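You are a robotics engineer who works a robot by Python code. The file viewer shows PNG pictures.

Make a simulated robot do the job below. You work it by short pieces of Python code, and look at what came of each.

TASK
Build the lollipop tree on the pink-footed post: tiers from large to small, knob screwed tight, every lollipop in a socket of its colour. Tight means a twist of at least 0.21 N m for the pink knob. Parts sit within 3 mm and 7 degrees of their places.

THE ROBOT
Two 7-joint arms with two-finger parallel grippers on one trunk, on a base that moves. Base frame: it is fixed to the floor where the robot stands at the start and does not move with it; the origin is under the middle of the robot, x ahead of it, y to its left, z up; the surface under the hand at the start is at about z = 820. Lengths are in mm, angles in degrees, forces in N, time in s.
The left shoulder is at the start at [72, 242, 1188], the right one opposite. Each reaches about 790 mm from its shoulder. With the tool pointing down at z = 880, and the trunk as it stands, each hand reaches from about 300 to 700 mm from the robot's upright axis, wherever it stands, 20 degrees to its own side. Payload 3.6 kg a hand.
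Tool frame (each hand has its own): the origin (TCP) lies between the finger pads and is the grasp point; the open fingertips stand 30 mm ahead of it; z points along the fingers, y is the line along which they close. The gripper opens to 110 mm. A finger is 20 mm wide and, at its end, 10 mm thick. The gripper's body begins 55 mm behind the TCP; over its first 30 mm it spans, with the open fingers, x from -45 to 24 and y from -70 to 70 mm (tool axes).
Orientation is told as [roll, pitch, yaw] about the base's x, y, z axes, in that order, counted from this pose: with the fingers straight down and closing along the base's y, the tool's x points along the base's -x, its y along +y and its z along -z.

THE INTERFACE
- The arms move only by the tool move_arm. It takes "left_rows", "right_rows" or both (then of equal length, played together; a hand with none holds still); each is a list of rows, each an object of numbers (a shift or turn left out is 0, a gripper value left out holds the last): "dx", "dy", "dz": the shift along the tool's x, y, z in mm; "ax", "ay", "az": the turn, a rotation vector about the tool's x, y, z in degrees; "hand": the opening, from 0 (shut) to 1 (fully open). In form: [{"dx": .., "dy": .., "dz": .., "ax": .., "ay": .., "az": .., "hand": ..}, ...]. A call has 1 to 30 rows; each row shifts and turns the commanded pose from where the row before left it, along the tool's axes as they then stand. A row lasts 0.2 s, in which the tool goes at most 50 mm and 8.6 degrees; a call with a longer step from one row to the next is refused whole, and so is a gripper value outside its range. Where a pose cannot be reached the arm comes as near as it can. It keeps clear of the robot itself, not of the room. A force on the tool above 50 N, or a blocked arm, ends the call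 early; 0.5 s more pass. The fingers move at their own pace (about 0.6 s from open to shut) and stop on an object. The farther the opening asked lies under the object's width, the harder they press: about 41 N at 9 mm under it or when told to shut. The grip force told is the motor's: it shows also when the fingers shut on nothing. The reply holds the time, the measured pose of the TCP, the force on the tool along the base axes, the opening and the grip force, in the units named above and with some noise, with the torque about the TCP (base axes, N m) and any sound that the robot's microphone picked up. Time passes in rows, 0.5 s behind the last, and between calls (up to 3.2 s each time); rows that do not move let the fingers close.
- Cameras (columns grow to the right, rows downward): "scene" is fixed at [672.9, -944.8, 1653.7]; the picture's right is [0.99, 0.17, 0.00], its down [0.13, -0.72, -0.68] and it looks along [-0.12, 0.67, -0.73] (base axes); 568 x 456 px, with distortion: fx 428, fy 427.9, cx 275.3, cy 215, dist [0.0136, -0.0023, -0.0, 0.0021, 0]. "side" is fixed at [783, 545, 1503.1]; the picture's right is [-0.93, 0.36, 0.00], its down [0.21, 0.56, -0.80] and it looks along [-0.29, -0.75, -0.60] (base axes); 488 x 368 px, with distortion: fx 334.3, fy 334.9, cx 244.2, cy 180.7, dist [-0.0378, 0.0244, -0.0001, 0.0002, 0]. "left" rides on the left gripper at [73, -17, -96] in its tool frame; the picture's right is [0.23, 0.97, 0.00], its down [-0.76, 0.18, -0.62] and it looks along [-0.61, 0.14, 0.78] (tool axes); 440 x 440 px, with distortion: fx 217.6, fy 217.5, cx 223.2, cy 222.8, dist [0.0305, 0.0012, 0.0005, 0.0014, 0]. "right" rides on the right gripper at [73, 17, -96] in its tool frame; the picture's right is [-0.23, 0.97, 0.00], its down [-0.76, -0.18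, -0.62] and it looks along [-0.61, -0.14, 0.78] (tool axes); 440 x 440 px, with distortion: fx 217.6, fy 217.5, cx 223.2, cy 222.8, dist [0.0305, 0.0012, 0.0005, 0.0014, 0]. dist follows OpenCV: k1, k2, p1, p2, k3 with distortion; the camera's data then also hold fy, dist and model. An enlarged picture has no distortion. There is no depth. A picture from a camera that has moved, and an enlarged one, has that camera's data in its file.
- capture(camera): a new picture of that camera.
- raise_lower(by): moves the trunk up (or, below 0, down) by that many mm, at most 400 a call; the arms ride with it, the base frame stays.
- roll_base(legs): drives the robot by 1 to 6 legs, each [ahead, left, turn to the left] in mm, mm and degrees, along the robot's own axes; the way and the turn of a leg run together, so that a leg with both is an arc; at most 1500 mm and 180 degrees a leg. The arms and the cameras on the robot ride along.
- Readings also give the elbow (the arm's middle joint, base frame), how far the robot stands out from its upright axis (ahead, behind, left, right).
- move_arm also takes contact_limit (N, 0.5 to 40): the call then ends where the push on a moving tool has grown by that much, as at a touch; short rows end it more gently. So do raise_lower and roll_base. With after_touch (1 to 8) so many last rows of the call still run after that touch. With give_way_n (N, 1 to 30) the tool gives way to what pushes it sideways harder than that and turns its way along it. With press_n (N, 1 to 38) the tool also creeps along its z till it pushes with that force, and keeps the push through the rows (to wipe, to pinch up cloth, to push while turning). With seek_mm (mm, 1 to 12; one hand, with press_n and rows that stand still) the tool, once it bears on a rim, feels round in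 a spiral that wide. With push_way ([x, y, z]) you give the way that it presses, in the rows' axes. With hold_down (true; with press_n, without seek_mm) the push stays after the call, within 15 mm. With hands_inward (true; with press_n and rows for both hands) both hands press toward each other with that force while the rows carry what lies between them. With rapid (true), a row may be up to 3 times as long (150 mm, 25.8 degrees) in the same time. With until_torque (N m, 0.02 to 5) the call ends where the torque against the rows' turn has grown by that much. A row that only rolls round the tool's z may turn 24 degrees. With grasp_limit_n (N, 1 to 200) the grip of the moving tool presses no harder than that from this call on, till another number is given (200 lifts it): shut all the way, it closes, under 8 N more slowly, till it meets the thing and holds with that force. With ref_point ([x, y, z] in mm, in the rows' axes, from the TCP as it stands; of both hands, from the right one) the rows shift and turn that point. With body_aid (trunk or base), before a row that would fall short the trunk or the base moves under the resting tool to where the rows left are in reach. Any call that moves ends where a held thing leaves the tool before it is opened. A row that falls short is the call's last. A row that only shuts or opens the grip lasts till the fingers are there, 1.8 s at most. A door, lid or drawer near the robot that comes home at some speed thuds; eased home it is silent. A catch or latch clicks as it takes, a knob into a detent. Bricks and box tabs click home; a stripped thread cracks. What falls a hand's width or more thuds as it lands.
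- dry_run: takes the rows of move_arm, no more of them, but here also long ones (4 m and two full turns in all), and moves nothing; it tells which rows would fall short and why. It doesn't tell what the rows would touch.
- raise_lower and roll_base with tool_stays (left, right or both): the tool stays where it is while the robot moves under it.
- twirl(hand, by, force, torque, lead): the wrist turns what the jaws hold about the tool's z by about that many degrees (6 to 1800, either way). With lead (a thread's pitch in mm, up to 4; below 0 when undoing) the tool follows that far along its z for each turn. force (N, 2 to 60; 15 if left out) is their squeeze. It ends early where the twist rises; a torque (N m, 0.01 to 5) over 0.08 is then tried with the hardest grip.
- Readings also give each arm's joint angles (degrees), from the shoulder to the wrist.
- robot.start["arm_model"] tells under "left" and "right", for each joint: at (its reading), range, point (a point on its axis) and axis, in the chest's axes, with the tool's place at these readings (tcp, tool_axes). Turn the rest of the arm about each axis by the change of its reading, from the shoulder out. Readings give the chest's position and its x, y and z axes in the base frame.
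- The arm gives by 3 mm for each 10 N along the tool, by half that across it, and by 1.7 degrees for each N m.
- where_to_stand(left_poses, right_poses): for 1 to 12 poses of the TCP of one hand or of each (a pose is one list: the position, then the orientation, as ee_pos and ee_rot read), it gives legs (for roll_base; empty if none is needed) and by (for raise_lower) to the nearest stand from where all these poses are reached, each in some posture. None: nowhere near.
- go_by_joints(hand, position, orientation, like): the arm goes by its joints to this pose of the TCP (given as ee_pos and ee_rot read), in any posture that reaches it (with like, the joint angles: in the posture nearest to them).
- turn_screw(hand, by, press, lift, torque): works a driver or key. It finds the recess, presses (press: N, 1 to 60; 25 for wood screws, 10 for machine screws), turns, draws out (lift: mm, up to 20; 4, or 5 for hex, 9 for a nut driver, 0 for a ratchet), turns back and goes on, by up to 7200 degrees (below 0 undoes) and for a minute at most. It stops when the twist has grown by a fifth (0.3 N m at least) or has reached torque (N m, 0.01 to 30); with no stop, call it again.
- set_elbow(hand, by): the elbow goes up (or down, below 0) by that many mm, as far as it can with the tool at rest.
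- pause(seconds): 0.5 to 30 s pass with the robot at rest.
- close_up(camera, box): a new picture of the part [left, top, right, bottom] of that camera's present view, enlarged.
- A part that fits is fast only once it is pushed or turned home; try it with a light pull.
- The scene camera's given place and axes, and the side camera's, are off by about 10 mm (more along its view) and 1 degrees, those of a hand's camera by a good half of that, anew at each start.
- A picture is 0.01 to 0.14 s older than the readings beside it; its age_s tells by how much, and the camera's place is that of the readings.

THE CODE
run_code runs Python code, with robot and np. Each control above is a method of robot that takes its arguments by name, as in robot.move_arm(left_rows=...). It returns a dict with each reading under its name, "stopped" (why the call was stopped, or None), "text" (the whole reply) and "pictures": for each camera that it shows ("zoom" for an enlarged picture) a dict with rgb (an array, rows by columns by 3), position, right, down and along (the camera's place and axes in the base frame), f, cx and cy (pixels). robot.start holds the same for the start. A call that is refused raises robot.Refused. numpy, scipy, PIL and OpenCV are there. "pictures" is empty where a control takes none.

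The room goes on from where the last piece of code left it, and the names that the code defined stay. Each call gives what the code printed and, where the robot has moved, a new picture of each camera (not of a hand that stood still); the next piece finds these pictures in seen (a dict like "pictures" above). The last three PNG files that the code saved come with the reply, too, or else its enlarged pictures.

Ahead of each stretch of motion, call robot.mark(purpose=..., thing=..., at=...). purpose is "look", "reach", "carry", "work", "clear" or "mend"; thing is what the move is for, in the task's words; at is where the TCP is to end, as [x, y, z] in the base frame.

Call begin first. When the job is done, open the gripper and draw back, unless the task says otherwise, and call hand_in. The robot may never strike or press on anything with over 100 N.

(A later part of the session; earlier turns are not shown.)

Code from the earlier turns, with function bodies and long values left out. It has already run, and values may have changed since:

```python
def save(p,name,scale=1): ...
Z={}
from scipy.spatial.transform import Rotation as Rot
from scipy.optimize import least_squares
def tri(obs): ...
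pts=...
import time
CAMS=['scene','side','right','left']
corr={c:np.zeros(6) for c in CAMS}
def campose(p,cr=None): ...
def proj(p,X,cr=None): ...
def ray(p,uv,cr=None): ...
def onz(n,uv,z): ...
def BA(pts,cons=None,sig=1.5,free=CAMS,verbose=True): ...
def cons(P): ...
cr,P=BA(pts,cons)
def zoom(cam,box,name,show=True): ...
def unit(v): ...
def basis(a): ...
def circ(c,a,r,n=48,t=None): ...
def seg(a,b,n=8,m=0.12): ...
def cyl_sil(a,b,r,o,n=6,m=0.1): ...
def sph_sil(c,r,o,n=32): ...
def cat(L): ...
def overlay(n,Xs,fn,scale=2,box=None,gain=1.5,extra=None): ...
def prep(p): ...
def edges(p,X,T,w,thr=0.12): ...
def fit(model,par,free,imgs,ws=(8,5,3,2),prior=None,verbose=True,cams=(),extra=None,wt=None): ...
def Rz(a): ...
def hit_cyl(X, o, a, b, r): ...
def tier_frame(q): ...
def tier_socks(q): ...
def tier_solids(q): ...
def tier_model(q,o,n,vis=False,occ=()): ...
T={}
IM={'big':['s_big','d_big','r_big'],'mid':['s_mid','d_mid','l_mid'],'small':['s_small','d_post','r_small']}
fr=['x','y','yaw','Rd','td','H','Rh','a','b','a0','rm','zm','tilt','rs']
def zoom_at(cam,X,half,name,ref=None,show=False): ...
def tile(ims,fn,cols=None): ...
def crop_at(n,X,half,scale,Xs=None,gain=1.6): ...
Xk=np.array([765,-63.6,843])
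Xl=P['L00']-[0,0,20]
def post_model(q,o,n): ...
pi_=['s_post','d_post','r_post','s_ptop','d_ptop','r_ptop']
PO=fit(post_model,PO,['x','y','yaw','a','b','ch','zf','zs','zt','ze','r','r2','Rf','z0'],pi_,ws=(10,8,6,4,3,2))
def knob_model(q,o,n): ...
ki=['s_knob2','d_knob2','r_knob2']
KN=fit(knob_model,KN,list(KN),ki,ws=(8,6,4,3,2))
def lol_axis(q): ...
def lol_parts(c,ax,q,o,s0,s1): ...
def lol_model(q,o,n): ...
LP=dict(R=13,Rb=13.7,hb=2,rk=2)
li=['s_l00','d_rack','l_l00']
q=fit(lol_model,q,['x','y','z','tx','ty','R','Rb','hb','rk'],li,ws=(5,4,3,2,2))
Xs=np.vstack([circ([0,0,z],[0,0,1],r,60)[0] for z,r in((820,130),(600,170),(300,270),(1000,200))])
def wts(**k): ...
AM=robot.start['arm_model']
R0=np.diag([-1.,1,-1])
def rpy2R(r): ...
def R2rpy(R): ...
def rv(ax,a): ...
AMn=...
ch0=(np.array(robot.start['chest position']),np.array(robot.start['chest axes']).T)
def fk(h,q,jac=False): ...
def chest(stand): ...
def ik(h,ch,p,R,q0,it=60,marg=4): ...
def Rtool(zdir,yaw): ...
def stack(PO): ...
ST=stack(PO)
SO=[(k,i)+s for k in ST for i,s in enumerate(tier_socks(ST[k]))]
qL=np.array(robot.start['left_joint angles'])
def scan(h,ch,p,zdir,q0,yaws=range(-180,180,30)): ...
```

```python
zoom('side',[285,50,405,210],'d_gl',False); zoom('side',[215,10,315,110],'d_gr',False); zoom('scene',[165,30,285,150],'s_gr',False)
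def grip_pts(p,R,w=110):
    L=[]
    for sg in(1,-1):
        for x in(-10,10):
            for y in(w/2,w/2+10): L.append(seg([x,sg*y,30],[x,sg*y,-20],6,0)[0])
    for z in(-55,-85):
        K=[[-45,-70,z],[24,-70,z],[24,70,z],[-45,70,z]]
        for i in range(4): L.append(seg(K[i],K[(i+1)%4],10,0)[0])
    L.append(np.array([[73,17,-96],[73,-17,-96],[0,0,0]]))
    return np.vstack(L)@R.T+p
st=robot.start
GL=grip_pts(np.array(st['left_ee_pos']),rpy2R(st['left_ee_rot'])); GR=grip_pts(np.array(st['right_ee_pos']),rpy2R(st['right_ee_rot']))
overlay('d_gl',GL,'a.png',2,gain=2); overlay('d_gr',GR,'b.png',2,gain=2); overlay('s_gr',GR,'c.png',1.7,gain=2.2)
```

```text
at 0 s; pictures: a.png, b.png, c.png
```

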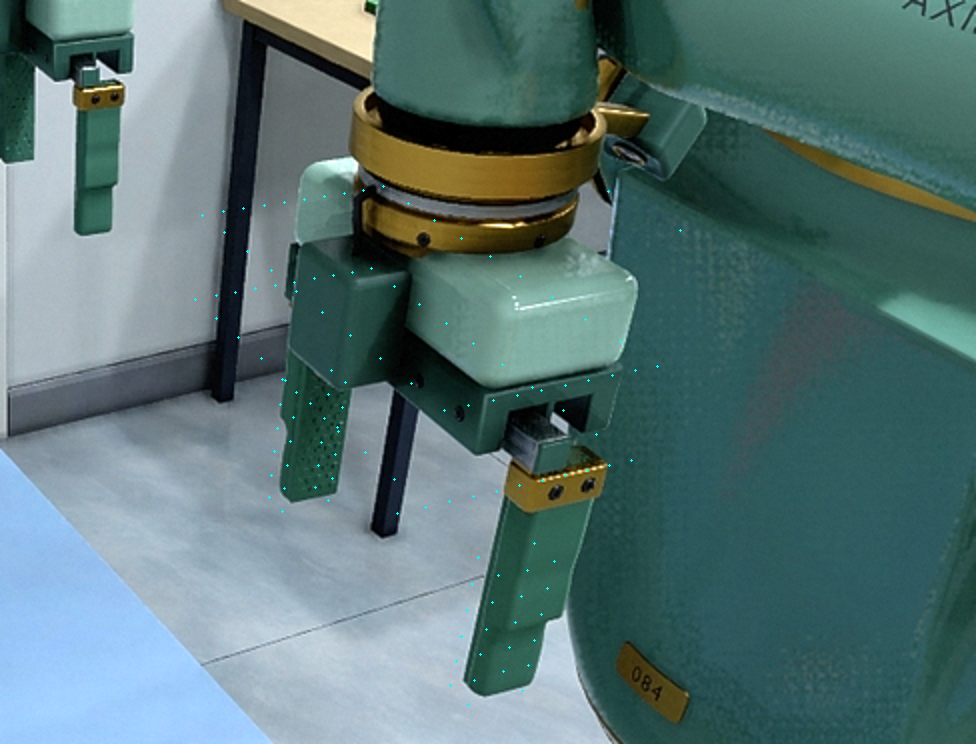

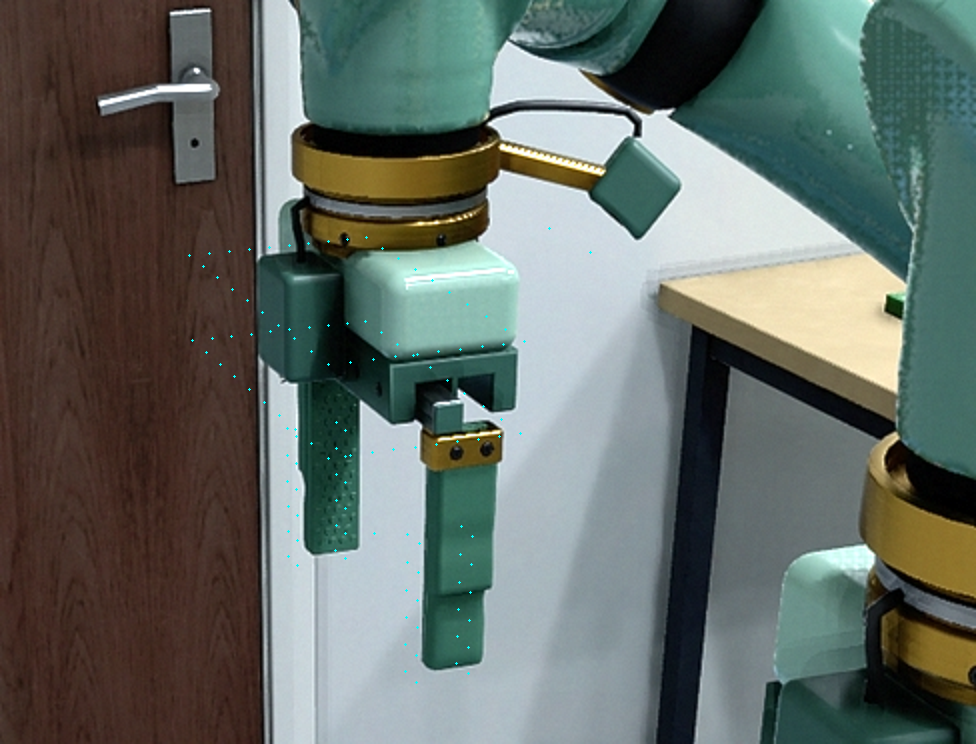

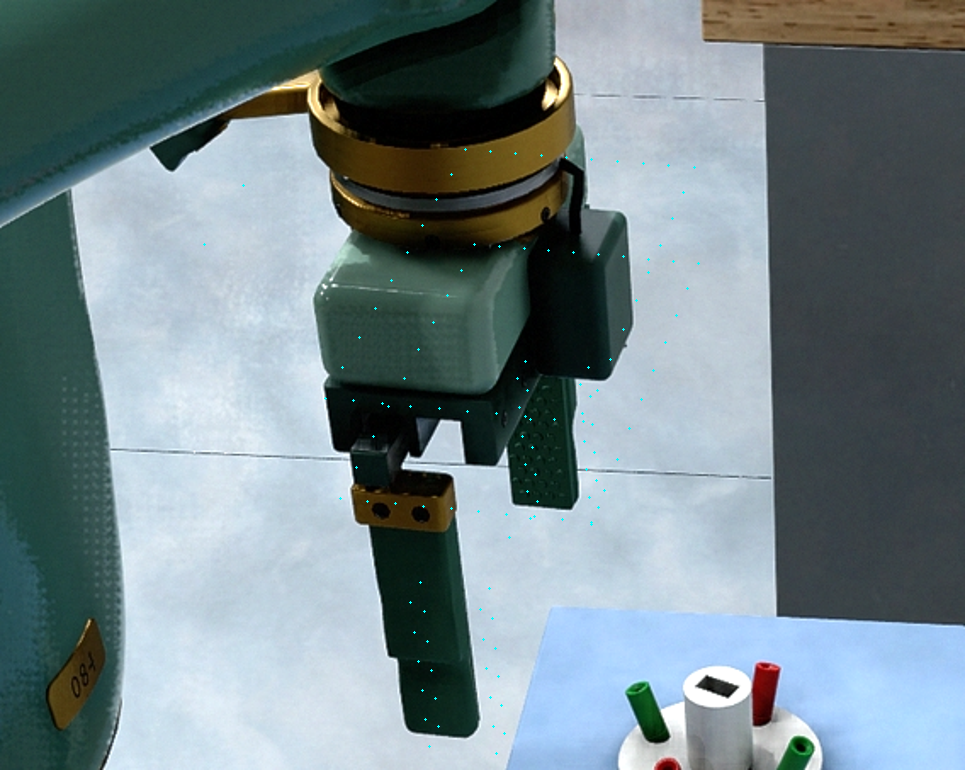

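```python
def tl(h,v,r=None):
    r=r or robot.start; return np.array(r[h+'_ee_pos'])+rpy2R(r[h+'_ee_rot'])@np.array(v,float)
known=[('d_gr',np.array([455,667])/2-.25,tl('right',[0,64.5,30])),('d_gr',np.array([334,552])/2-.25,tl('right',[0,-55,30])),
('d_gl',np.array([505,690])/2-.25,tl('left',[0,64.5,30])),('d_gl',np.array([314,497])/2-.25,tl('left',[0,-55,30])),
('s_gr',np.array([438,735])/1.7-.2,tl('right',[0,-64.5,30])),('s_gr',np.array([542,506])/1.7-.2,tl('right',[0,55,30]))]
def BA(pts,cons=None,sig=1.0,free=CAMS,verbose=True,known=()):
    names=list(pts)
    X0=np.array([tri(pts[k])[0] for k in names])
    x0=np.concatenate([np.concatenate([corr[c] for c in free]),X0.ravel()])
    nf=6*len(free)
    def unpack(x):
        cr=dict(corr); cr.update({c:x[6*i:6*i+6] for i,c in enumerate(free)})
        return cr,dict(zip(names,x[nf:].reshape(-1,3)))
    def res(x):
        cr,P=unpack(x); r=[]
        for k in names:
            for n,uv in pts[k]: r.extend((proj(Z[n],P[k],cr)-uv)/sig)
        for n,uv,X in known: r.extend((proj(Z[n],X,cr)-uv)/1.2)
        for c in free:
            s=np.array([.7,.7,.7,7,7,12]) if c in('scene','side') else np.array([.4,.4,.4,4,4,5])
            r.extend(cr[c]/s)
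        if cons: r.extend(cons(P))
        return np.array(r)
    s=least_squares(res,x0,loss='soft_l1',f_scale=2)
    cr,P=unpack(s.x)
    for c in free: print(c,cr[c])
    print('known',[np.round(proj(Z[n],X,cr)-uv,1) for n,uv,X in known])
    print('max',max(np.linalg.norm(proj(Z[n],P[k],cr)-uv) for k in names for n,uv in pts[k]))
    if verbose:
        for k in names: print(k,P[k],[round(float(np.linalg.norm(proj(Z[n],P[k],cr)-uv)),1) for n,uv in pts[k]])
    return cr,P
Pold=P
def cons2(P):
    r=cons(P); r[-2]=0; return r
cr,P=BA(pts,cons2,verbose=False,known=known)
for k in('posttop','bighub','smallhub','midhub','knobtop','L00','L33','boltS'): print(k,P[k],P[k]-Pold[k])
```

```text
scene [ 0.54 -0.78 -0.09 -1.56  6.09  4.43]
side [-0.01  0.   -0.03  4.56 -2.53 -5.41]
right [ 0.16 -0.01 -0.11  0.39  3.56 14.31]
left [ 0.07  0.46 -0.45  0.32  0.17  7.33]
known [array([ 0.2, -0.5]), array([ 0.5, -0.5]), array([ 0. , -0.4]), array([0.5, 0.6]), array([ 1.2, -0.2]), array([-0. ,  1.2])]
max 1.057295356787683
posttop [ 601.34 -317.62  990.57] [ 5.96  0.64 -3.34]
bighub [ 745.87 -570.27  869.5 ] [ 6.88  2.18 -2.94]
smallhub [ 536.05 -506.92  853.01] [ 7.3   1.   -3.12]
midhub [430.9   87.65 869.19] [ 4.2  -0.87 -2.9 ]
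knobtop [769.08 -63.09 861.01] [ 4.15  0.51 -2.56]
L00 [616.99  -5.7  903.8 ] [ 4.19  0.09 -2.73]
L33 [752.46 171.77 903.64] [ 2.92  0.29 -2.68]
boltS [ 608.57 -395.5   825.09] [ 6.44  0.98 -2.6 ]
at 0 s; pictures: none, as the robot has not moved
```

```python
def fing_pts(h,r=None,w=110):
    L=[]
    for sg in(1,-1):
        L+= [seg([-10,sg*w/2,30],[10,sg*w/2,30],8,0)[0],seg([10,sg*w/2,30],[10,sg*w/2,0],8,0)[0],seg([-10,sg*w/2,30],[-10,sg*w/2,0],8,0)[0],seg([10,sg*w/2,30],[10,sg*(w/2+10),30],4,0)[0]]
    return np.array([tl(h,v,r) for v in np.vstack(L)])
ims=[]
for h,k in(('right','r'),('left','l')):
    for sg in(-1,1):
        n=f'{k}_f{sg}'; zoom_at(h,tl(h,[0,sg*55,20]),45,n)
        ims.append(overlay(n,fing_pts(h),None,1.5,gain=2.2,extra=proj(Z[n],fing_pts(h),cr)))
tile(ims[:2],'a.png'); tile(ims[2:],'b.png')
```

```text
at 0 s; pictures: a.png, b.png
```

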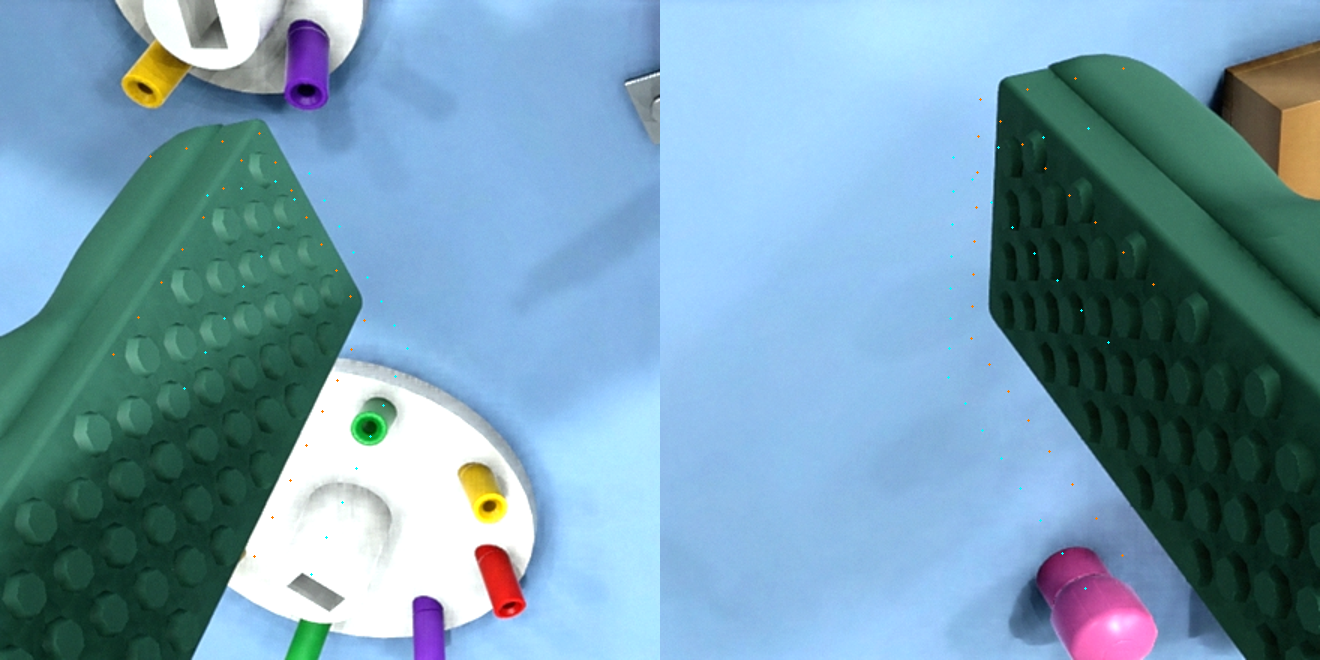

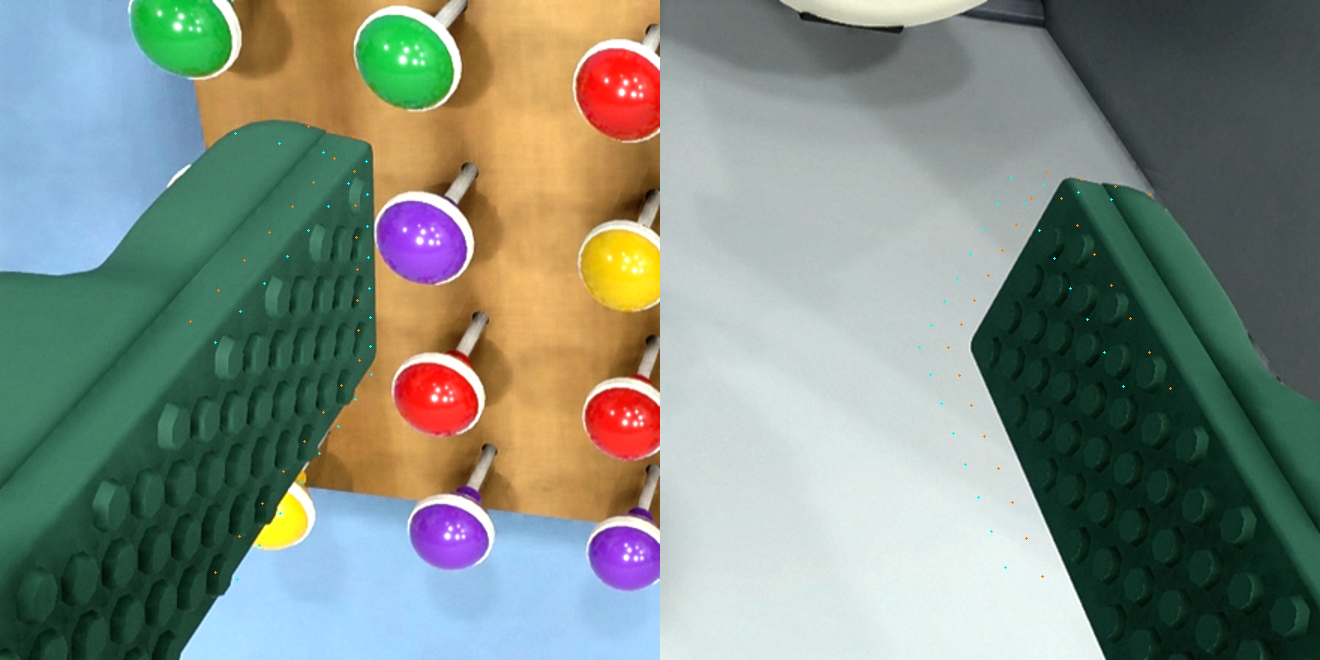

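```python
fc=[('r_f-1',(262,119),'right',(1,-1)),('r_f-1',(363,302),'right',(-1,-1)),('r_f1',(340,79),'right',(1,1)),('r_f1',(329,313),'right',(-1,1)),
('l_f-1',(372,145),'left',(1,-1)),('l_f-1',(376,360),'left',(-1,-1)),('l_f1',(406,177),'left',(1,1)),('l_f1',(310,348),'left',(-1,1))]
for fx,fy,fz in((10,56,30),(9.5,56,29.5),(10,55,30),(9.5,55.5,30)):
    kn=known+[(n,np.array(uv)/1.5-.17,tl(h,[s[0]*fx,s[1]*fy,fz])) for n,uv,h,s in fc]
    print(fx,fy,fz); cr,P=BA(pts,cons2,verbose=False,known=kn)
    print({k:P[k] for k in('posttop','bighub','L33')})
```

```text
10 56 30
scene [ 0.53 -0.72 -0.17 -2.03  6.15  2.44]
side [-0.   -0.06  0.01  4.92 -2.76 -6.47]
right [ 0.23  0.06 -0.1  -0.52  5.43 13.58]
left [-0.18  0.78 -0.35 -2.29 -0.47  5.38]
known [array([0.7, 0.2]), array([1.1, 0.2]), array([-0.1, -0.2]), array([0.5, 0.9]), array([ 1.4, -0.2]), array([0.1, 1.5]), array([-1. , -1.6]), array([1.7, 1.8]), array([-0.2, -1.5]), array([-0.2,  2.4]), array([ 0.1, -1.6]), array([-0. ,  1.9]), array([ 0.8, -0.4]), array([-1.2,  0.5])]
max 1.0326943187117583
{'posttop': array([ 602.17, -318.31,  991.35]), 'bighub': array([ 746.97, -571.05,  870.  ]), 'L33': array([753.37, 172.08, 904.33])}
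9.5 56 29.5
scene [ 0.55 -0.82 -0.09 -0.78  6.82  2.04]
side [ 0.03  0.01 -0.11  4.22 -2.1  -6.83]
right [ 0.41  0.04 -0.13 -0.44  6.2  13.48]
left [-0.02  0.87 -0.31 -2.57  0.27  5.27]
known [array([0.8, 0.3]), array([1.2, 0.3]), array([-0.3, -0.4]), array([0.5, 0.8]), array([ 1.6, -0.2]), array([0.2, 1.6]), array([0. , 1.2]), array([-0.8, -1.2]), array([0. , 1.8]), array([ 0.5, -1.7]), array([-0.1,  1.5]), array([-0.6, -1.8]), array([-0.1,  2.2]), array([ 1. , -2.3])]
max 1.0478682514029412
{'posttop': array([ 601.9 , -318.32,  990.96]), 'bighub': array([ 746.52, -571.19,  869.03]), 'L33': array([752.82, 172.42, 903.62])}
10 55 30
scene [ 0.46 -0.73 -0.18 -1.75  4.87  5.42]
side [-0.01 -0.12  0.08  5.86 -3.03 -3.78]
right [ 0.17  0.02 -0.13 -0.42  4.84 15.72]
left [-0.02  0.49 -0.42 -1.4  -0.4   7.73]
known [array([ 0.6, -0.5]), array([ 0.8, -0.6]), array([0.7, 0.1]), array([0.8, 0.7]), array([ 0.4, -0.6]), array([-0.6,  0.5]), array([-0.7, -2.5]), array([3.1, 2.9]), array([-0.5, -2.1]), array([-0.6,  4.4]), array([ 0.3, -3. ]), array([0.4, 2.8]), array([ 0.7, -1.3]), array([-2.2,  1.9])]
max 1.4897029596202396
{'posttop': array([ 601.91, -318.3 ,  991.42]), 'bighub': array([ 746.44, -570.13,  870.63]), 'L33': array([752.59, 170.52, 904.13])}
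9.5 55.5 30
scene [ 0.51 -0.84 -0.08 -0.49  5.99  4.23]
side [ 0.03 -0.02 -0.06  4.78 -2.3  -4.87]
right [ 0.36  0.01 -0.14 -0.34  5.56 14.95]
left [ 0.08  0.67 -0.36 -1.96  0.01  6.82]
known [array([ 0.6, -0.2]), array([ 0.9, -0.3]), array([ 0.3, -0.1]), array([0.7, 0.7]), array([ 0.9, -0.5]), array([-0.2,  0.9]), array([0. , 0.7]), array([-0.2, -0.8]), array([-0.2,  1.3]), array([ 0.3, -1. ]), array([-0.1,  0.9]), array([-0.3, -1.4]), array([-0.2,  1.8]), array([ 0.6, -1.5])]
max 1.2639714348209707
{'posttop': array([ 601.6 , -318.28,  990.91]), 'bighub': array([ 745.98, -570.54,  869.37]), 'L33': array([752.18, 171.28, 903.39])}
at 0 s; pictures: none, as the robot has not moved
```

```python
kn=known+[(n,np.array(uv)/1.5-.17,tl(h,[s[0]*9.72,s[1]*55.7,30])) for n,uv,h,s in fc]
cr,P=BA(pts,cons2,verbose=False,known=kn); corr.update(cr)
for k in T:
    d=P[k+'hub']-Pold[k+'hub']; q=T[k]; q['x']+=d[0]; q['y']+=d[1]
    q['z']=P[k+'hub'][2]-(q['H']+1.8); q['td']+=1.8; q['H']+=1.8; q['zm']+=1.8
    q['H']=34 if k=='small' else 50; q['z']=P[k+'hub'][2]-q['H']
    T[k]=fit(tier_model,q,[f for f in fr if f!='H']+['z'],IM[k],ws=(5,4,3,2))
d=P['posttop']-Pold['posttop']
PO['x']+=d[0];PO['y']+=d[1]
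for k in('zf','zs','zt','ze','z0'): PO[k]+=d[2]
PO.update(r=3,r2=2,ze=PO['ze']+1)
PO=fit(post_model,PO,['x','y','yaw','a','b','ch','zf','zs','zt','Rf','z0'],pi_,ws=(4,3,2))
d=P['knobtop']-Pold['knobtop']; KN['x']+=d[0];KN['y']+=d[1]
for k in('z0','z2','z3'): KN[k]+=d[2]
KN=fit(knob_model,KN,list(KN),ki,ws=(4,3,2))
def slerpR(Ra,Rb,s): return Rot.from_rotvec(Rot.from_matrix(Rb@Ra.T).as_rotvec()*s).as_matrix()@Ra
def rows_from(p,R,poses):
    rows=[]
    for w in poses:
        d=R.T@(w[0]-p); a=np.degrees(Rot.from_matrix(R.T@w[1]).as_rotvec())
        r=dict(zip(('dx','dy','dz','ax','ay','az'),[round(float(v),3) for v in (*d,*a)]))
        if len(w)>2 and w[2] is not None: r['hand']=round(float(np.clip(w[2]/110,0,1)),4)
        rows.append(r); p,R=w[0],w[1]
    return rows
def Rlean(lam,th): # wrist leans toward azimuth lam by th; camera on the other side
    return Rz(lam)@Rot.from_euler('y',th,degrees=True).as_matrix()@R0
print(Rlean(180,30))
def dry(h,stand,poses):
    x,y,hd,dz=stand; Q=Rz(-hd)
    ps=[(Q@(np.asarray(p,float)-[x,y,dz]),Q@R) for p,R in poses]
    r=robot.dry_run(**{h+'_rows':rows_from(np.array(st[h+'_ee_pos']),rpy2R(st[h+'_ee_rot']),ps)}); print(r['text']); return r
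S=(165,-290,-15,100)
G=np.array([T['big']['x'],T['big']['y'],857]); Pp=np.array([PO['x'],PO['y'],0])
def tcp(G,R,d): return np.asarray(G,float)-R[:,2]*d
r=dry('right',S,[([600,-640,1150],Rlean(-100,15)),(tcp(G+[0,0,80],Rlean(180,32),17),Rlean(180,32)),(tcp(G,Rlean(180,32),17),Rlean(180,32)),(tcp(G+[0,0,100],Rlean(180,32),17),Rlean(180,32)),(tcp(Pp+[0,0,1045],Rlean(-116,32),17),Rlean(-116,32)),(tcp(Pp+[0,0,882],Rlean(-116,32),17),Rlean(-116,32))])
print(r.keys())
```

```text
scene [ 0.52 -0.79 -0.12 -1.19  6.04  3.5 ]
side [ 0.01 -0.04 -0.03  4.85 -2.54 -5.53]
right [ 0.3   0.03 -0.12 -0.41  5.5  14.39]
left [-0.04  0.71 -0.36 -2.08 -0.21  6.24]
known [array([ 0.6, -0. ]), array([ 1. , -0.1]), array([ 0.1, -0.1]), array([0.6, 0.8]), array([ 1.1, -0.4]), array([-0.1,  1.1]), array([-0.5, -0.4]), array([0.6, 0.3]), array([-0.2, -0.1]), array([0. , 0.4]), array([ 0. , -0.2]), array([-0.2,  0.1]), array([0.3, 0.8]), array([-0.2, -0.6])]
max 1.1356736844192197
{'x': 746.56, 'y': -570.91, 'yaw': 30.54, 'Rd': 70.07, 'td': 7.94, 'Rh': 16.05, 'a': 18.6, 'b': 10.59, 'a0': -22.52, 'rm': 68.57, 'zm': 31.91, 'tilt': 28.21, 'rs': 5.91, 'z': 819.89} med|r| 0.3 n 1127
{'x': 431.22, 'y': 87.09, 'yaw': -19.45, 'Rd': 49.05, 'td': 7.75, 'Rh': 16.0, 'a': 18.69, 'b': 10.45, 'a0': -0.21, 'rm': 46.02, 'zm': 32.94, 'tilt': 20.71, 'rs': 6.02, 'z': 819.37} med|r| 0.42 n 773
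{'x': 536.62, 'y': -507.63, 'yaw': -14.06, 'Rd': 38.02, 'td': 8.03, 'Rh': 15.98, 'a': 18.63, 'b': 10.62, 'a0': 44.95, 'rm': 34.45, 'zm': 33.68, 'tilt': 16.99, 'rs': 6.08, 'z': 819.52} med|r| 0.26 n 781
{'x': 602.18, 'y': -318.44, 'yaw': 94.84, 'a': 17.97, 'b': 10.03, 'ch': 2.41, 'zf': 843.74, 'zs': 972.74, 'zt': 976.75, 'Rf': 69.78, 'z0': 819.46} med|r| 0.27 n 806
{'x': 770.03, 'y': -62.98, 'z0': 820.09, 'r1': 11.02, 'r2': 13.26, 'z2': 859.98, 'z3': 867.26, 'r3': 6.16} med|r| 0.51 n 230
[[ 0.87 -0.    0.5 ]
 [-0.   -1.   -0.  ]
 [ 0.5   0.   -0.87]]
every row is in reach
dict_keys(['stopped', 'text', 'every row is in reach', 'pictures'])
at 0 s; pictures: scene, side
```

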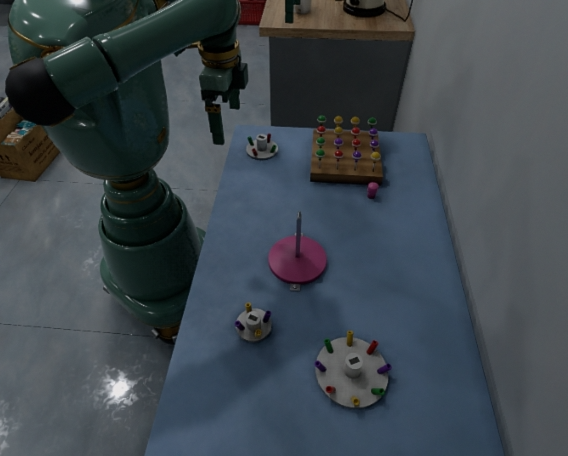

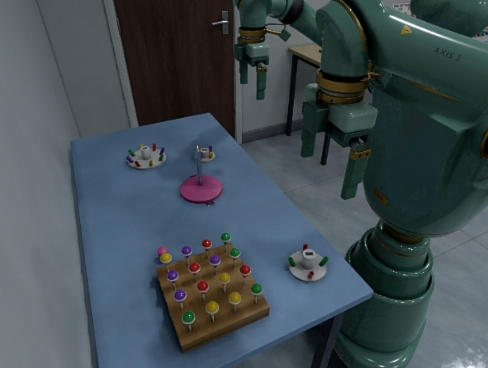

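```python
def stack(PO):
    out={}; z=PO['zf']
    for k in('big','mid','small'):
        q=dict(T[k]); q.update(x=PO['x'],y=PO['y'],yaw=PO['yaw'],z=z); out[k]=q; z+=q['H']
    return out
ST=stack(PO); SO=[(k,i)+s for k in ST for i,s in enumerate(tier_socks(ST[k]))]
def dry(h,stand,poses,pr=False):
    x,y,hd,dz=stand; Q=Rz(-hd)
    ps=[(Q@(np.asarray(p,float)-[x,y,dz]),Q@R) for p,R in poses]
    r=robot.dry_run(**{h+'_rows':rows_from(np.array(st[h+'_ee_pos']),rpy2R(st[h+'_ee_rot']),ps)})
    if pr: print(r['text'])
    return 'every row is in reach' in r['text'],r['text']
def azi(ax): return int(round(np.degrees(np.arctan2(ax[1],ax[0]))))
t0=time.time()
def test(S,yaw=-45):
    out=[]
    for k,i,m,ax in SO:
        R=Rtool(-ax,yaw)
        ok,tx=dry('left',S,[([640,50,1000],Rtool([0,0,-1],yaw)),(m+ax*125+[0,60,60],R),(m+ax*125,R),(m+ax*70,R)])
        if not ok: out.append(f'{k}{azi(ax)}')
    for k in('L00','L03','L30','L33','midhub','knobtop'):
        R=Rtool([0,0,-1],yaw); ok,tx=dry('left',S,[(P[k]+[0,0,110],R),(P[k]+[0,0,15],R)])
        if not ok: out.append(k)
    print(S,yaw,'fails:',out,round(time.time()-t0))
for S in[(165,-290,-15,100),(165,-290,-15,0),(165,-200,-15,100),(100,-250,-20,50)]: test(S)
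```

```text
(165, -290, -15, 100) -45 fails: ['big117', 'big162', 'big-153', 'big-63', 'big-18', 'mid-175', 'small140', 'midhub'] 5
(165, -290, -15, 0) -45 fails: ['big117', 'big162', 'big-153', 'big-63', 'big-18', 'mid-175', 'mid5', 'small-40', 'midhub'] 9
(165, -200, -15, 100) -45 fails: ['big117', 'big162', 'big-108', 'big-63', 'big-18', 'midhub'] 13
(100, -250, -20, 50) -45 fails: ['big162', 'big-63', 'big-18', 'small-40', 'midhub'] 18
at 0 s; pictures: scene, side
```

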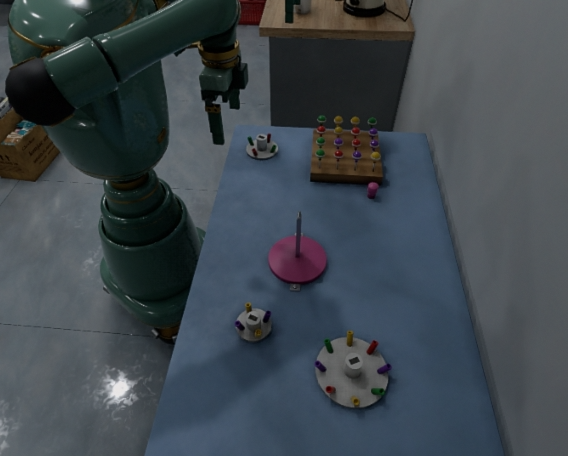

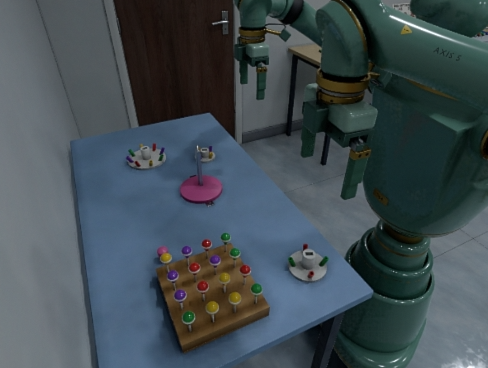

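```python
S=(165,-290,-15,100); yaw=-45
for k,i,m,ax in SO:
    if (k,azi(ax)) in(('big',117),('big',162),('big',-153),('big',-63),('big',-18)):
        R=Rtool(-ax,yaw); print(k,azi(ax)); dry('left',S,[([640,50,1000],Rtool([0,0,-1],yaw)),(m+ax*108+[0,60,60],R),(m+ax*108,R),(m+ax*70,R)],True)
for yaw in(-45,-110,25):
    R=Rtool([0,0,-1],yaw); dry('left',S,[(P['midhub']+[0,0,110],R),(P['midhub']+[0,0,5],R)],True)
```

```text
big 117
left hand would fall short: row 2 (row 2: joint 4 at its end (1 is at the shoulder); short by 24.0 mm and 3.0 degrees; another posture of the arm reaches the last pose; with body_aid the robot looks for a place from which the rows are in reach)
big 162
left hand would fall short: row 2, 3, 4 (row 2: joint 4 at its end (1 is at the shoulder); short by 157.0 mm and 14.0 degrees; another posture of the arm reaches the last pose; with body_aid the robot looks for a place from which the rows are in reach)
big -153
every row is in reach
big -63
left hand would fall short: row 3 (row 3: joint 2 at its end (1 is at the shoulder); short by 4.0 mm and 0.0 degrees; another posture of the arm reaches the last pose; with body_aid the robot looks for a place from which the rows are in reach)
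big -18
left hand would fall short: row 3 (row 3: the arm is stretched; short by 11.0 mm and 0.0 degrees; another posture of the arm reaches the last pose; with body_aid the robot looks for a place from which the rows are in reach)
left hand would fall short: row 1, 2 (row 1: joint 4 at its end (1 is at the shoulder); short by 209.0 mm and 12.0 degrees; another posture of the arm reaches the last pose; with body_aid the robot looks for a place from which the rows are in reach)
left hand would fall short: row 1, 2 (row 1: joint 4 at its end (1 is at the shoulder); short by 211.0 mm and 37.0 degrees; another posture of the arm reaches the last pose; with body_aid the robot looks for a place from which the rows are in reach)
left hand would fall short: row 1, 2 (row 1: joint 4 at its end (1 is at the shoulder); short by 209.0 mm and 16.0 degrees; another posture of the arm reaches the last pose; with body_aid the robot looks for a place from which the rows are in reach)
at 0 s; pictures: scene, side
```

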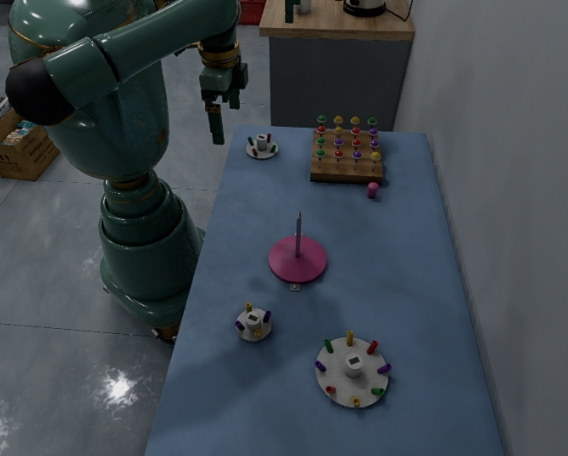

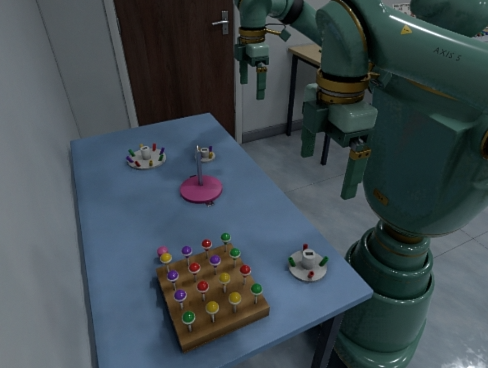

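```python
def test(S,yaw=-45):
    out=[]
    for k,i,m,ax in SO:
        R=Rtool(-ax,yaw)
        ok,tx=dry('left',S,[([640,50,1000],Rtool([0,0,-1],yaw)),(m+ax*112+[0,0,30],R),(m+ax*108,R),(m+ax*68,R)])
        if not ok: out.append(f'{k}{azi(ax)}')
    for k in('L00','L03','L30','L33','midhub','knobtop'):
        R=Rtool([0,0,-1],yaw); ok,tx=dry('left',S,[(P[k]+[0,0,110],R),(P[k]+[0,0,15],R)])
        if not ok: out.append(k)
    R=Rtool([0,0,-1],yaw); ok,tx=dry('left',S,[(Pp+[0,0,1090],R),(Pp+[0,0,950],R)])
    if not ok: out.append('post')
    ok,tx=dry('right',S,[([600,-640,1150],Rlean(-100,15)),(tcp(G+[0,0,80],Rlean(180,32),17),Rlean(180,32)),(tcp(G,Rlean(180,32),17),Rlean(180,32)),(tcp(G+[0,0,100],Rlean(180,32),17),Rlean(180,32)),(tcp(Pp+[0,0,1045],Rlean(-116,32),17),Rlean(-116,32)),(tcp(Pp+[0,0,882],Rlean(-116,32),17),Rlean(-116,32))])
    if not ok: out.append('BIGTIER')
    print(S,yaw,'fails:',out)
for S in[(130,-270,-8,100),(110,-270,-10,100),(110,-300,-15,100),(130,-230,-8,100),(190,-380,-10,100),(195,-350,-15,100),(180,-350,-25,100)]: test(S)
```

```text
(130, -270, -8, 100) -45 fails: ['big-108', 'big-63', 'big-18']
(110, -270, -10, 100) -45 fails: ['big-108', 'big-63', 'big-18', 'big27']
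(110, -300, -15, 100) -45 fails: ['big-63', 'big-18']
(130, -230, -8, 100) -45 fails: ['big-108', 'big-63', 'big-18', 'big27', 'mid-85', 'mid5', 'small-40']
(190, -380, -10, 100) -45 fails: ['big117', 'big162', 'big-153', 'mid-175', 'small140']
(195, -350, -15, 100) -45 fails: ['big117', 'big162', 'big-153', 'mid-175', 'small140', 'midhub']
(180, -350, -25, 100) -45 fails: ['big117', 'big162', 'big-153', 'mid-175', 'small140', 'small-130', 'midhub']
at 0 s; pictures: scene, side
```

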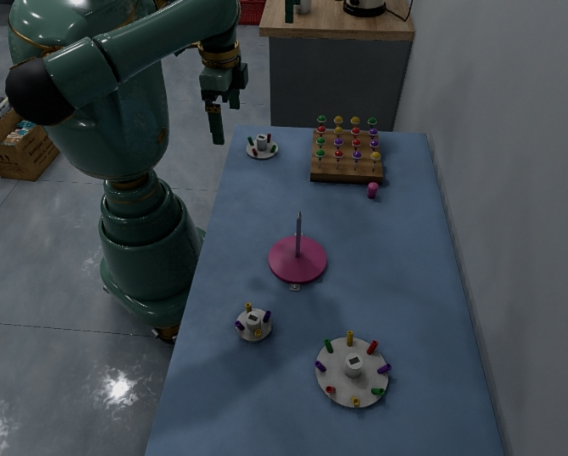

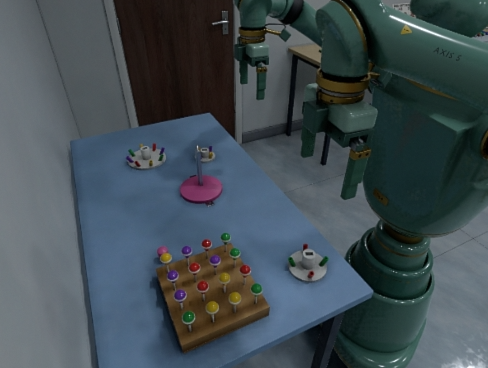

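```python
for S in[(110,-300,-15,0),(110,-300,-15,50),(115,-320,-15,0),(115,-320,-15,100),(120,-340,-12,80)]: test(S)
```

```text
(110, -300, -15, 0) -45 fails: ['big162', 'big-63', 'big-18', 'small-40']
(110, -300, -15, 50) -45 fails: ['big162', 'big-63', 'big-18']
(115, -320, -15, 0) -45 fails: ['big162', 'big-63', 'big-18', 'small-40']
(115, -320, -15, 100) -45 fails: ['big162', 'big-63', 'big-18']
(120, -340, -12, 80) -45 fails: ['big162', 'big-63', 'big-18', 'L33']
at 0 s; pictures: scene, side
```

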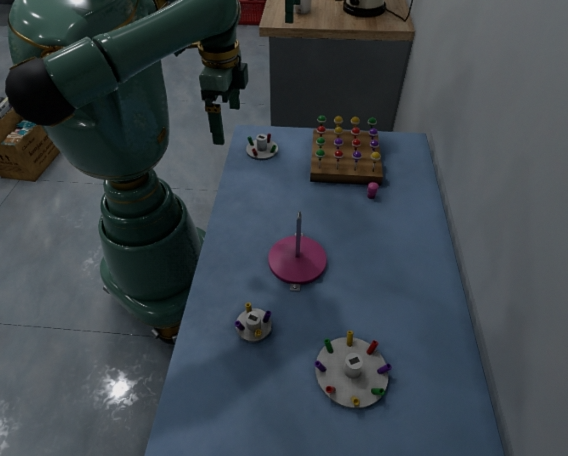

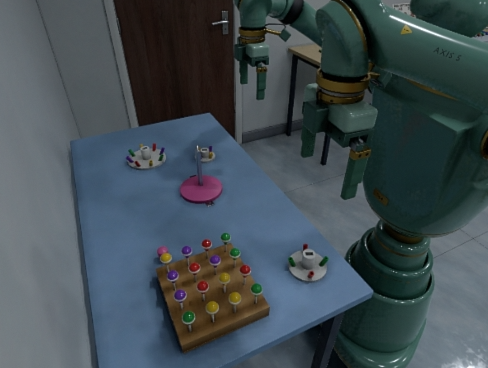

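```python
LAST={}
def upd(r,pr=True):
    LAST.update({k:v for k,v in r.items() if k!='pictures'})
    if pr: print(r['text'])
    return r
robot.mark(purpose='reach',thing='large tier',at=[737,-571,872])
r=upd(robot.raise_lower(by=100))
a=Rz(7.5)@np.array([109,-299.5,0])/0.997
r=upd(robot.roll_base(legs=[[float(a[0]),float(a[1]),-15]]))
```

```text
t: 1.8
left_ee_pos: [503.3, 189.3, 1326.2]
left_ee_rot: [0.1, -0.2, 0.0]
left_wrist_force: [0.3, -0.3, -0.3]
left_moment: [-0.02, -0.03, 0.01]
left_gripper_width: 110.0
left_grasp_force: 0.0
left_joint angles: [131.4, 28.2, -108.7, 74.7, 163.4, -122.8, 86.0]
left_elbow: [281.2, 365.0, 1458.4]
right_ee_pos: [436.0, -270.2, 1298.1]
right_ee_rot: [0.1, -1.5, 0.0]
right_wrist_force: [0.2, 0.2, -0.4]
right_moment: [0.01, 0.02, 0.0]
right_gripper_width: 110.1
right_grasp_force: 0.0
right_joint angles: [147.8, 44.6, -127.2, 99.0, -90.1, 108.1, -172.5]
right_elbow: [204.7, -443.4, 1470.4]
trunk travel left (down, up): [-404.0, 359.0]
robot x, y, heading: [1.3, -0.5, 0.0]
stands out: [554.0, 270.0, 440.0, 523.0]
chest position: [27.0, 0.5, 1290.7]
chest axes: [[0.9974, 0.0, -0.0715], [0.0, 1.0, 0.0], [0.0715, 0.0, 0.9974]]
the right hand was carried 10.0 mm aside
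t: 4.8
left_ee_pos: [641.6, -251.3, 1326.2]
left_ee_rot: [-0.1, 0.2, -14.4]
left_wrist_force: [-0.9, 0.3, -0.1]
left_moment: [0.01, -0.03, 0.02]
left_gripper_width: 110.0
left_grasp_force: 0.0
left_joint angles: [131.4, 27.9, -108.9, 74.0, 164.2, -123.4, 86.0]
left_elbow: [468.5, -25.0, 1457.4]
right_ee_pos: [462.1, -678.5, 1298.8]
right_ee_rot: [0.0, -1.5, -14.4]
right_wrist_force: [0.3, -0.4, 0.4]
right_moment: [0.01, 0.0, -0.02]
right_gripper_width: 110.1
right_grasp_force: 0.1
right_joint angles: [147.9, 44.6, -127.2, 98.9, -90.1, 108.2, -172.7]
right_elbow: [190.5, -788.9, 1471.5]
trunk travel left (down, up): [-404.0, 359.0]
robot x, y, heading: [107.6, -312.0, -14.4]
stands out: [556.0, 305.0, 440.0, 522.0]
chest position: [132.1, -315.6, 1290.2]
chest axes: [[0.966, -0.2486, -0.0708], [0.2492, 0.9685, -0.0003], [0.0686, -0.0174, 0.9975]]
at 5 s; pictures: scene, right, left, side
```

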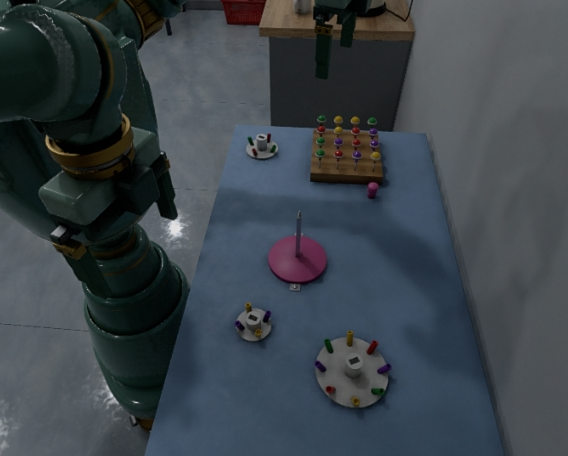

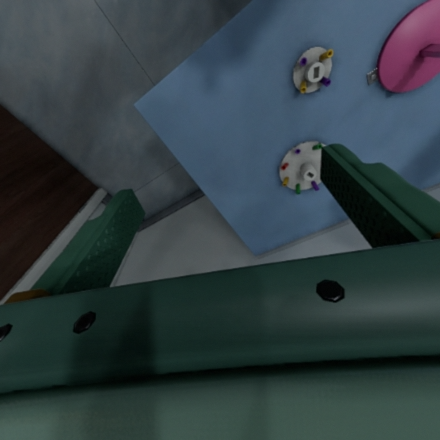

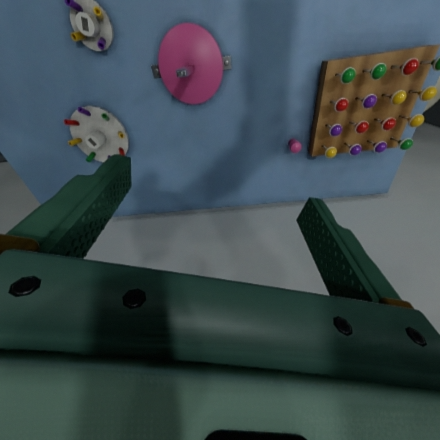

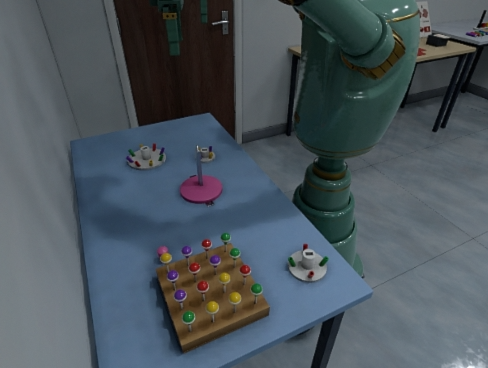

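```python
SHOT={}   # per-shot small corrections of a hand camera (noise of the readings)
def campose(p,cr=None):
    cr=corr if cr is None else cr
    if '_R' not in p:
        R=np.stack([p['right'],p['down'],p['along']],1).astype(float)
        U,_,Vt=np.linalg.svd(R); p['_R']=U@Vt
    R=p['_R']; c=cr[p['cam']]
    s=cr.get(p.get('shot'))
    if s is not None: c=c+s
    a=np.radians(c[:3]); n=np.linalg.norm(a)
    return (R@rv(a/n,n) if n>1e-12 else R), np.asarray(p['position'],float)+R@c[3:6]
for n,p in Z.items():
    if p['cam'] in('left','right'): p['shot']=(p['cam'],0.0)
FULL={'scene':Z['scene_0'],'side':Z['side_0']}
def full(cam):
    p=robot.capture(camera=cam)['pictures'][cam]; p['cam']=cam
    if cam in('left','right'): p['shot']=(cam,LAST['t'])
    FULL[cam]=p; return p
def zoomX(cam,X,rad,name,minhalf=36):
    """enlarge round base point X so that a ball of radius rad fits"""
    p=FULL[cam]
    if cam in('left','right') and p['shot']!=(cam,LAST['t']): p=full(cam)
    R,t=campose(p); Y=(np.asarray(X)-t)@R
    if Y[2]<=5: return None
    u,v=proj(p,X); H,W=p['rgb'].shape[:2]
    if not(3<u<W-3 and 3<v<H-3): return None
    half=min(max(p['f']*rad*np.linalg.norm(Y)/Y[2]**2,minhalf*H/440),H/2); hw=half*W/H
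    u=np.clip(u,hw,W-hw); v=np.clip(v,half,H-half)
    z=zoom(cam,[u-hw,v-half,u+hw,v+half],name,False)
    if cam in('left','right'): z['shot']=p['shot']
    return z
full('left');full('right')
def tier_keys(q):
    R,c=tier_frame(q); return np.array([c+R[:,2]*q['H'],c+R[:,2]*q['td']]+[m for m,ax in tier_socks(q)])
def post_keys(q): return np.array([[q['x'],q['y'],q['zs']],[q['x'],q['y'],q['zf']]])
def show(n,model,q,scale=1.2,gain=1.5):
    m=model(q,campose(Z[n])[1],n); return overlay(n,m[0][m[2]],None,scale,gain=gain)
ims=[]
for cam,k in(('left','big'),('left','small'),('right','big'),('right','small')):
    n=f'{cam}1_{k}'; q=T[k]; zoomX(cam,[q['x'],q['y'],845],q['Rd']+12,n); ims.append(show(n,tier_model,q,1.1))
tile(ims,'a.png')
zoomX('left',[PO['x'],PO['y'],880],90,'left1_post'); zoomX('left',[KN['x'],KN['y'],845],30,'left1_knob'); zoomX('left',P['L11'],120,'left1_rack')
Xs=np.vstack([sph_sil(P[f'L{i}{j}'],12.5,campose(Z['left1_rack'])[1],16)[0] for i in range(4) for j in range(4)])
tile([show('left1_post',post_model,PO),show('left1_knob',knob_model,KN),overlay('left1_rack',Xs,None,1.2)],'b.png')
```

```text
at 5 s; pictures: a.png, b.png
```

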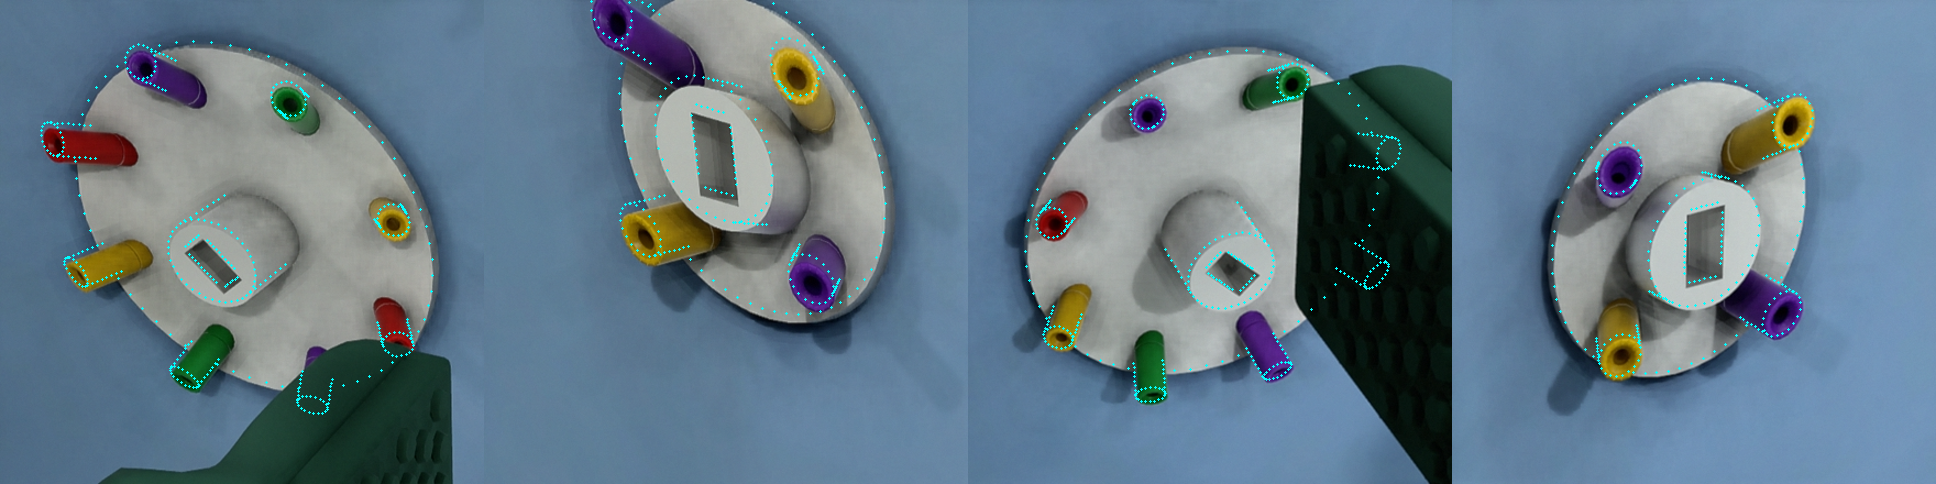

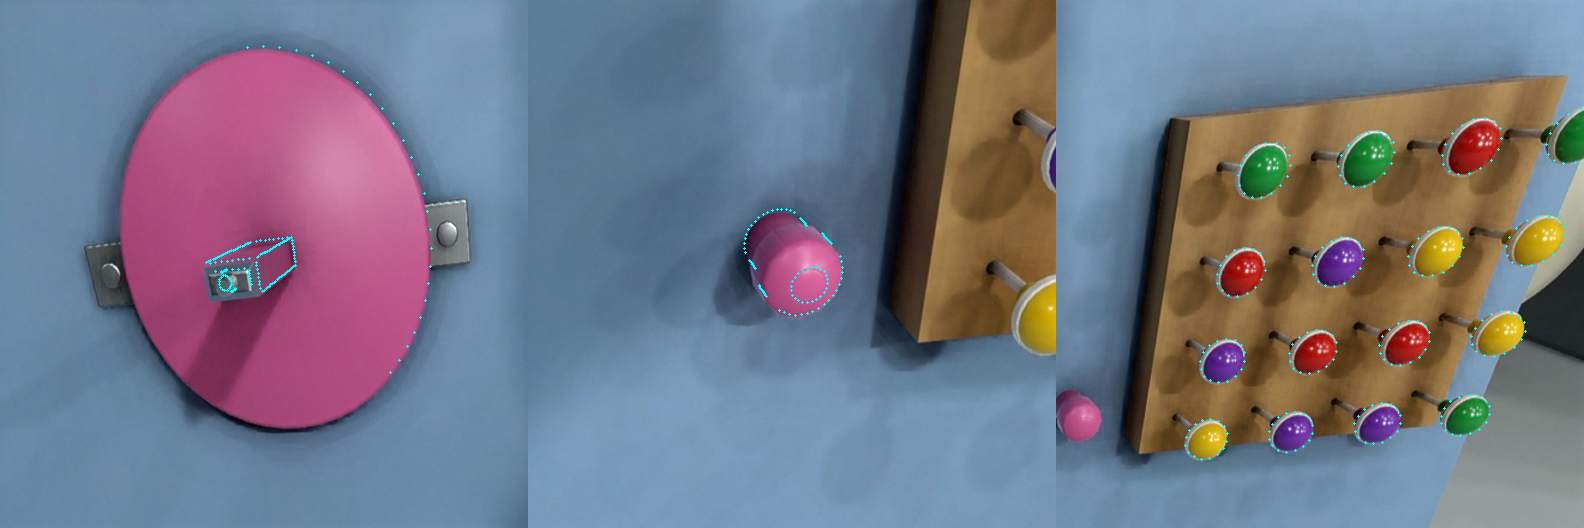

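```python
def head_sil(c,ax,q,o,n=48):
    d=c-o; D=np.linalg.norm(d); d=d/D; u=unit(ax-d*(ax@d)); v=np.cross(d,u); t=(np.arange(n)+.5)*2*np.pi/n
    N=np.outer(np.cos(t),u)+np.outer(np.sin(t),v); Tt=-np.outer(np.sin(t),u)+np.outer(np.cos(t),v)
    sa=12.4/D; N=N*np.sqrt(1-sa*sa)-d*sa; na=N@ax; Np=N-np.outer(na,ax); npn=np.linalg.norm(Np,axis=1)
    hb=q['Rb']*npn+q['hb']*np.abs(na); use=hb>q['R']
    Xb=c+q['Rb']*Np/npn[:,None]+q['hb']*np.outer(np.sign(na),ax)
    X=np.where(use[:,None],Xb,c+q['R']*N)
    ok=(hb>q['R']+0.15)|(hb<q['R']-0.7)
    ok&=~((np.cos(t)<-0.9))
    return X,Tt,ok
def lol_model(q,o,n):
    c=np.array([q['x'],q['y'],q['z']]); ax=lol_axis(q)
    X,Tt,ok=head_sil(c,ax,q,o)
    Xs,Ts=cyl_sil(c-ax*q.get('s0',24),c-ax*q.get('s1',47),q['rk'],o,16,0.0)
    d=o-Xs; d/=np.linalg.norm(d,axis=1)[:,None]; t=((c-Xs)*d).sum(1)
    v=np.linalg.norm(Xs+d*t[:,None]-c,axis=1)>q['Rb']+1.5
    return np.vstack([X,Xs]),np.vstack([Tt,Ts]),np.concatenate([ok,v&q.get('stick',True)])
LP=dict(R=12,Rb=12.8,hb=2.2,rk=2)
q=dict(LP,x=P['L00'][0],y=P['L00'][1],z=P['L00'][2],tx=-1.2,ty=.6)
q=fit(lol_model,q,['x','y','z','tx','ty','R','Rb','hb','rk'],['s_l00','l_l00'],ws=(4,3,2,2))
tile([crop_at(n,P['L00']-[0,0,20],120,2.5,(lambda m:m[0][m[2]])(lol_model(q,campose(Z[n])[1],n))) for n in['s_l00','l_l00']],'c.png')
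```

```text
{'x': 617.22, 'y': -6.3, 'z': 903.69, 'tx': -1.34, 'ty': 0.66, 'R': 12.14, 'Rb': 12.86, 'hb': 1.53, 'rk': 1.96} med|r| 0.23 n 114
s_l00 crop origin (163, 106) scale 2.5
l_l00 crop origin (98, 99) scale 2.5
at 5 s; pictures: c.png
```

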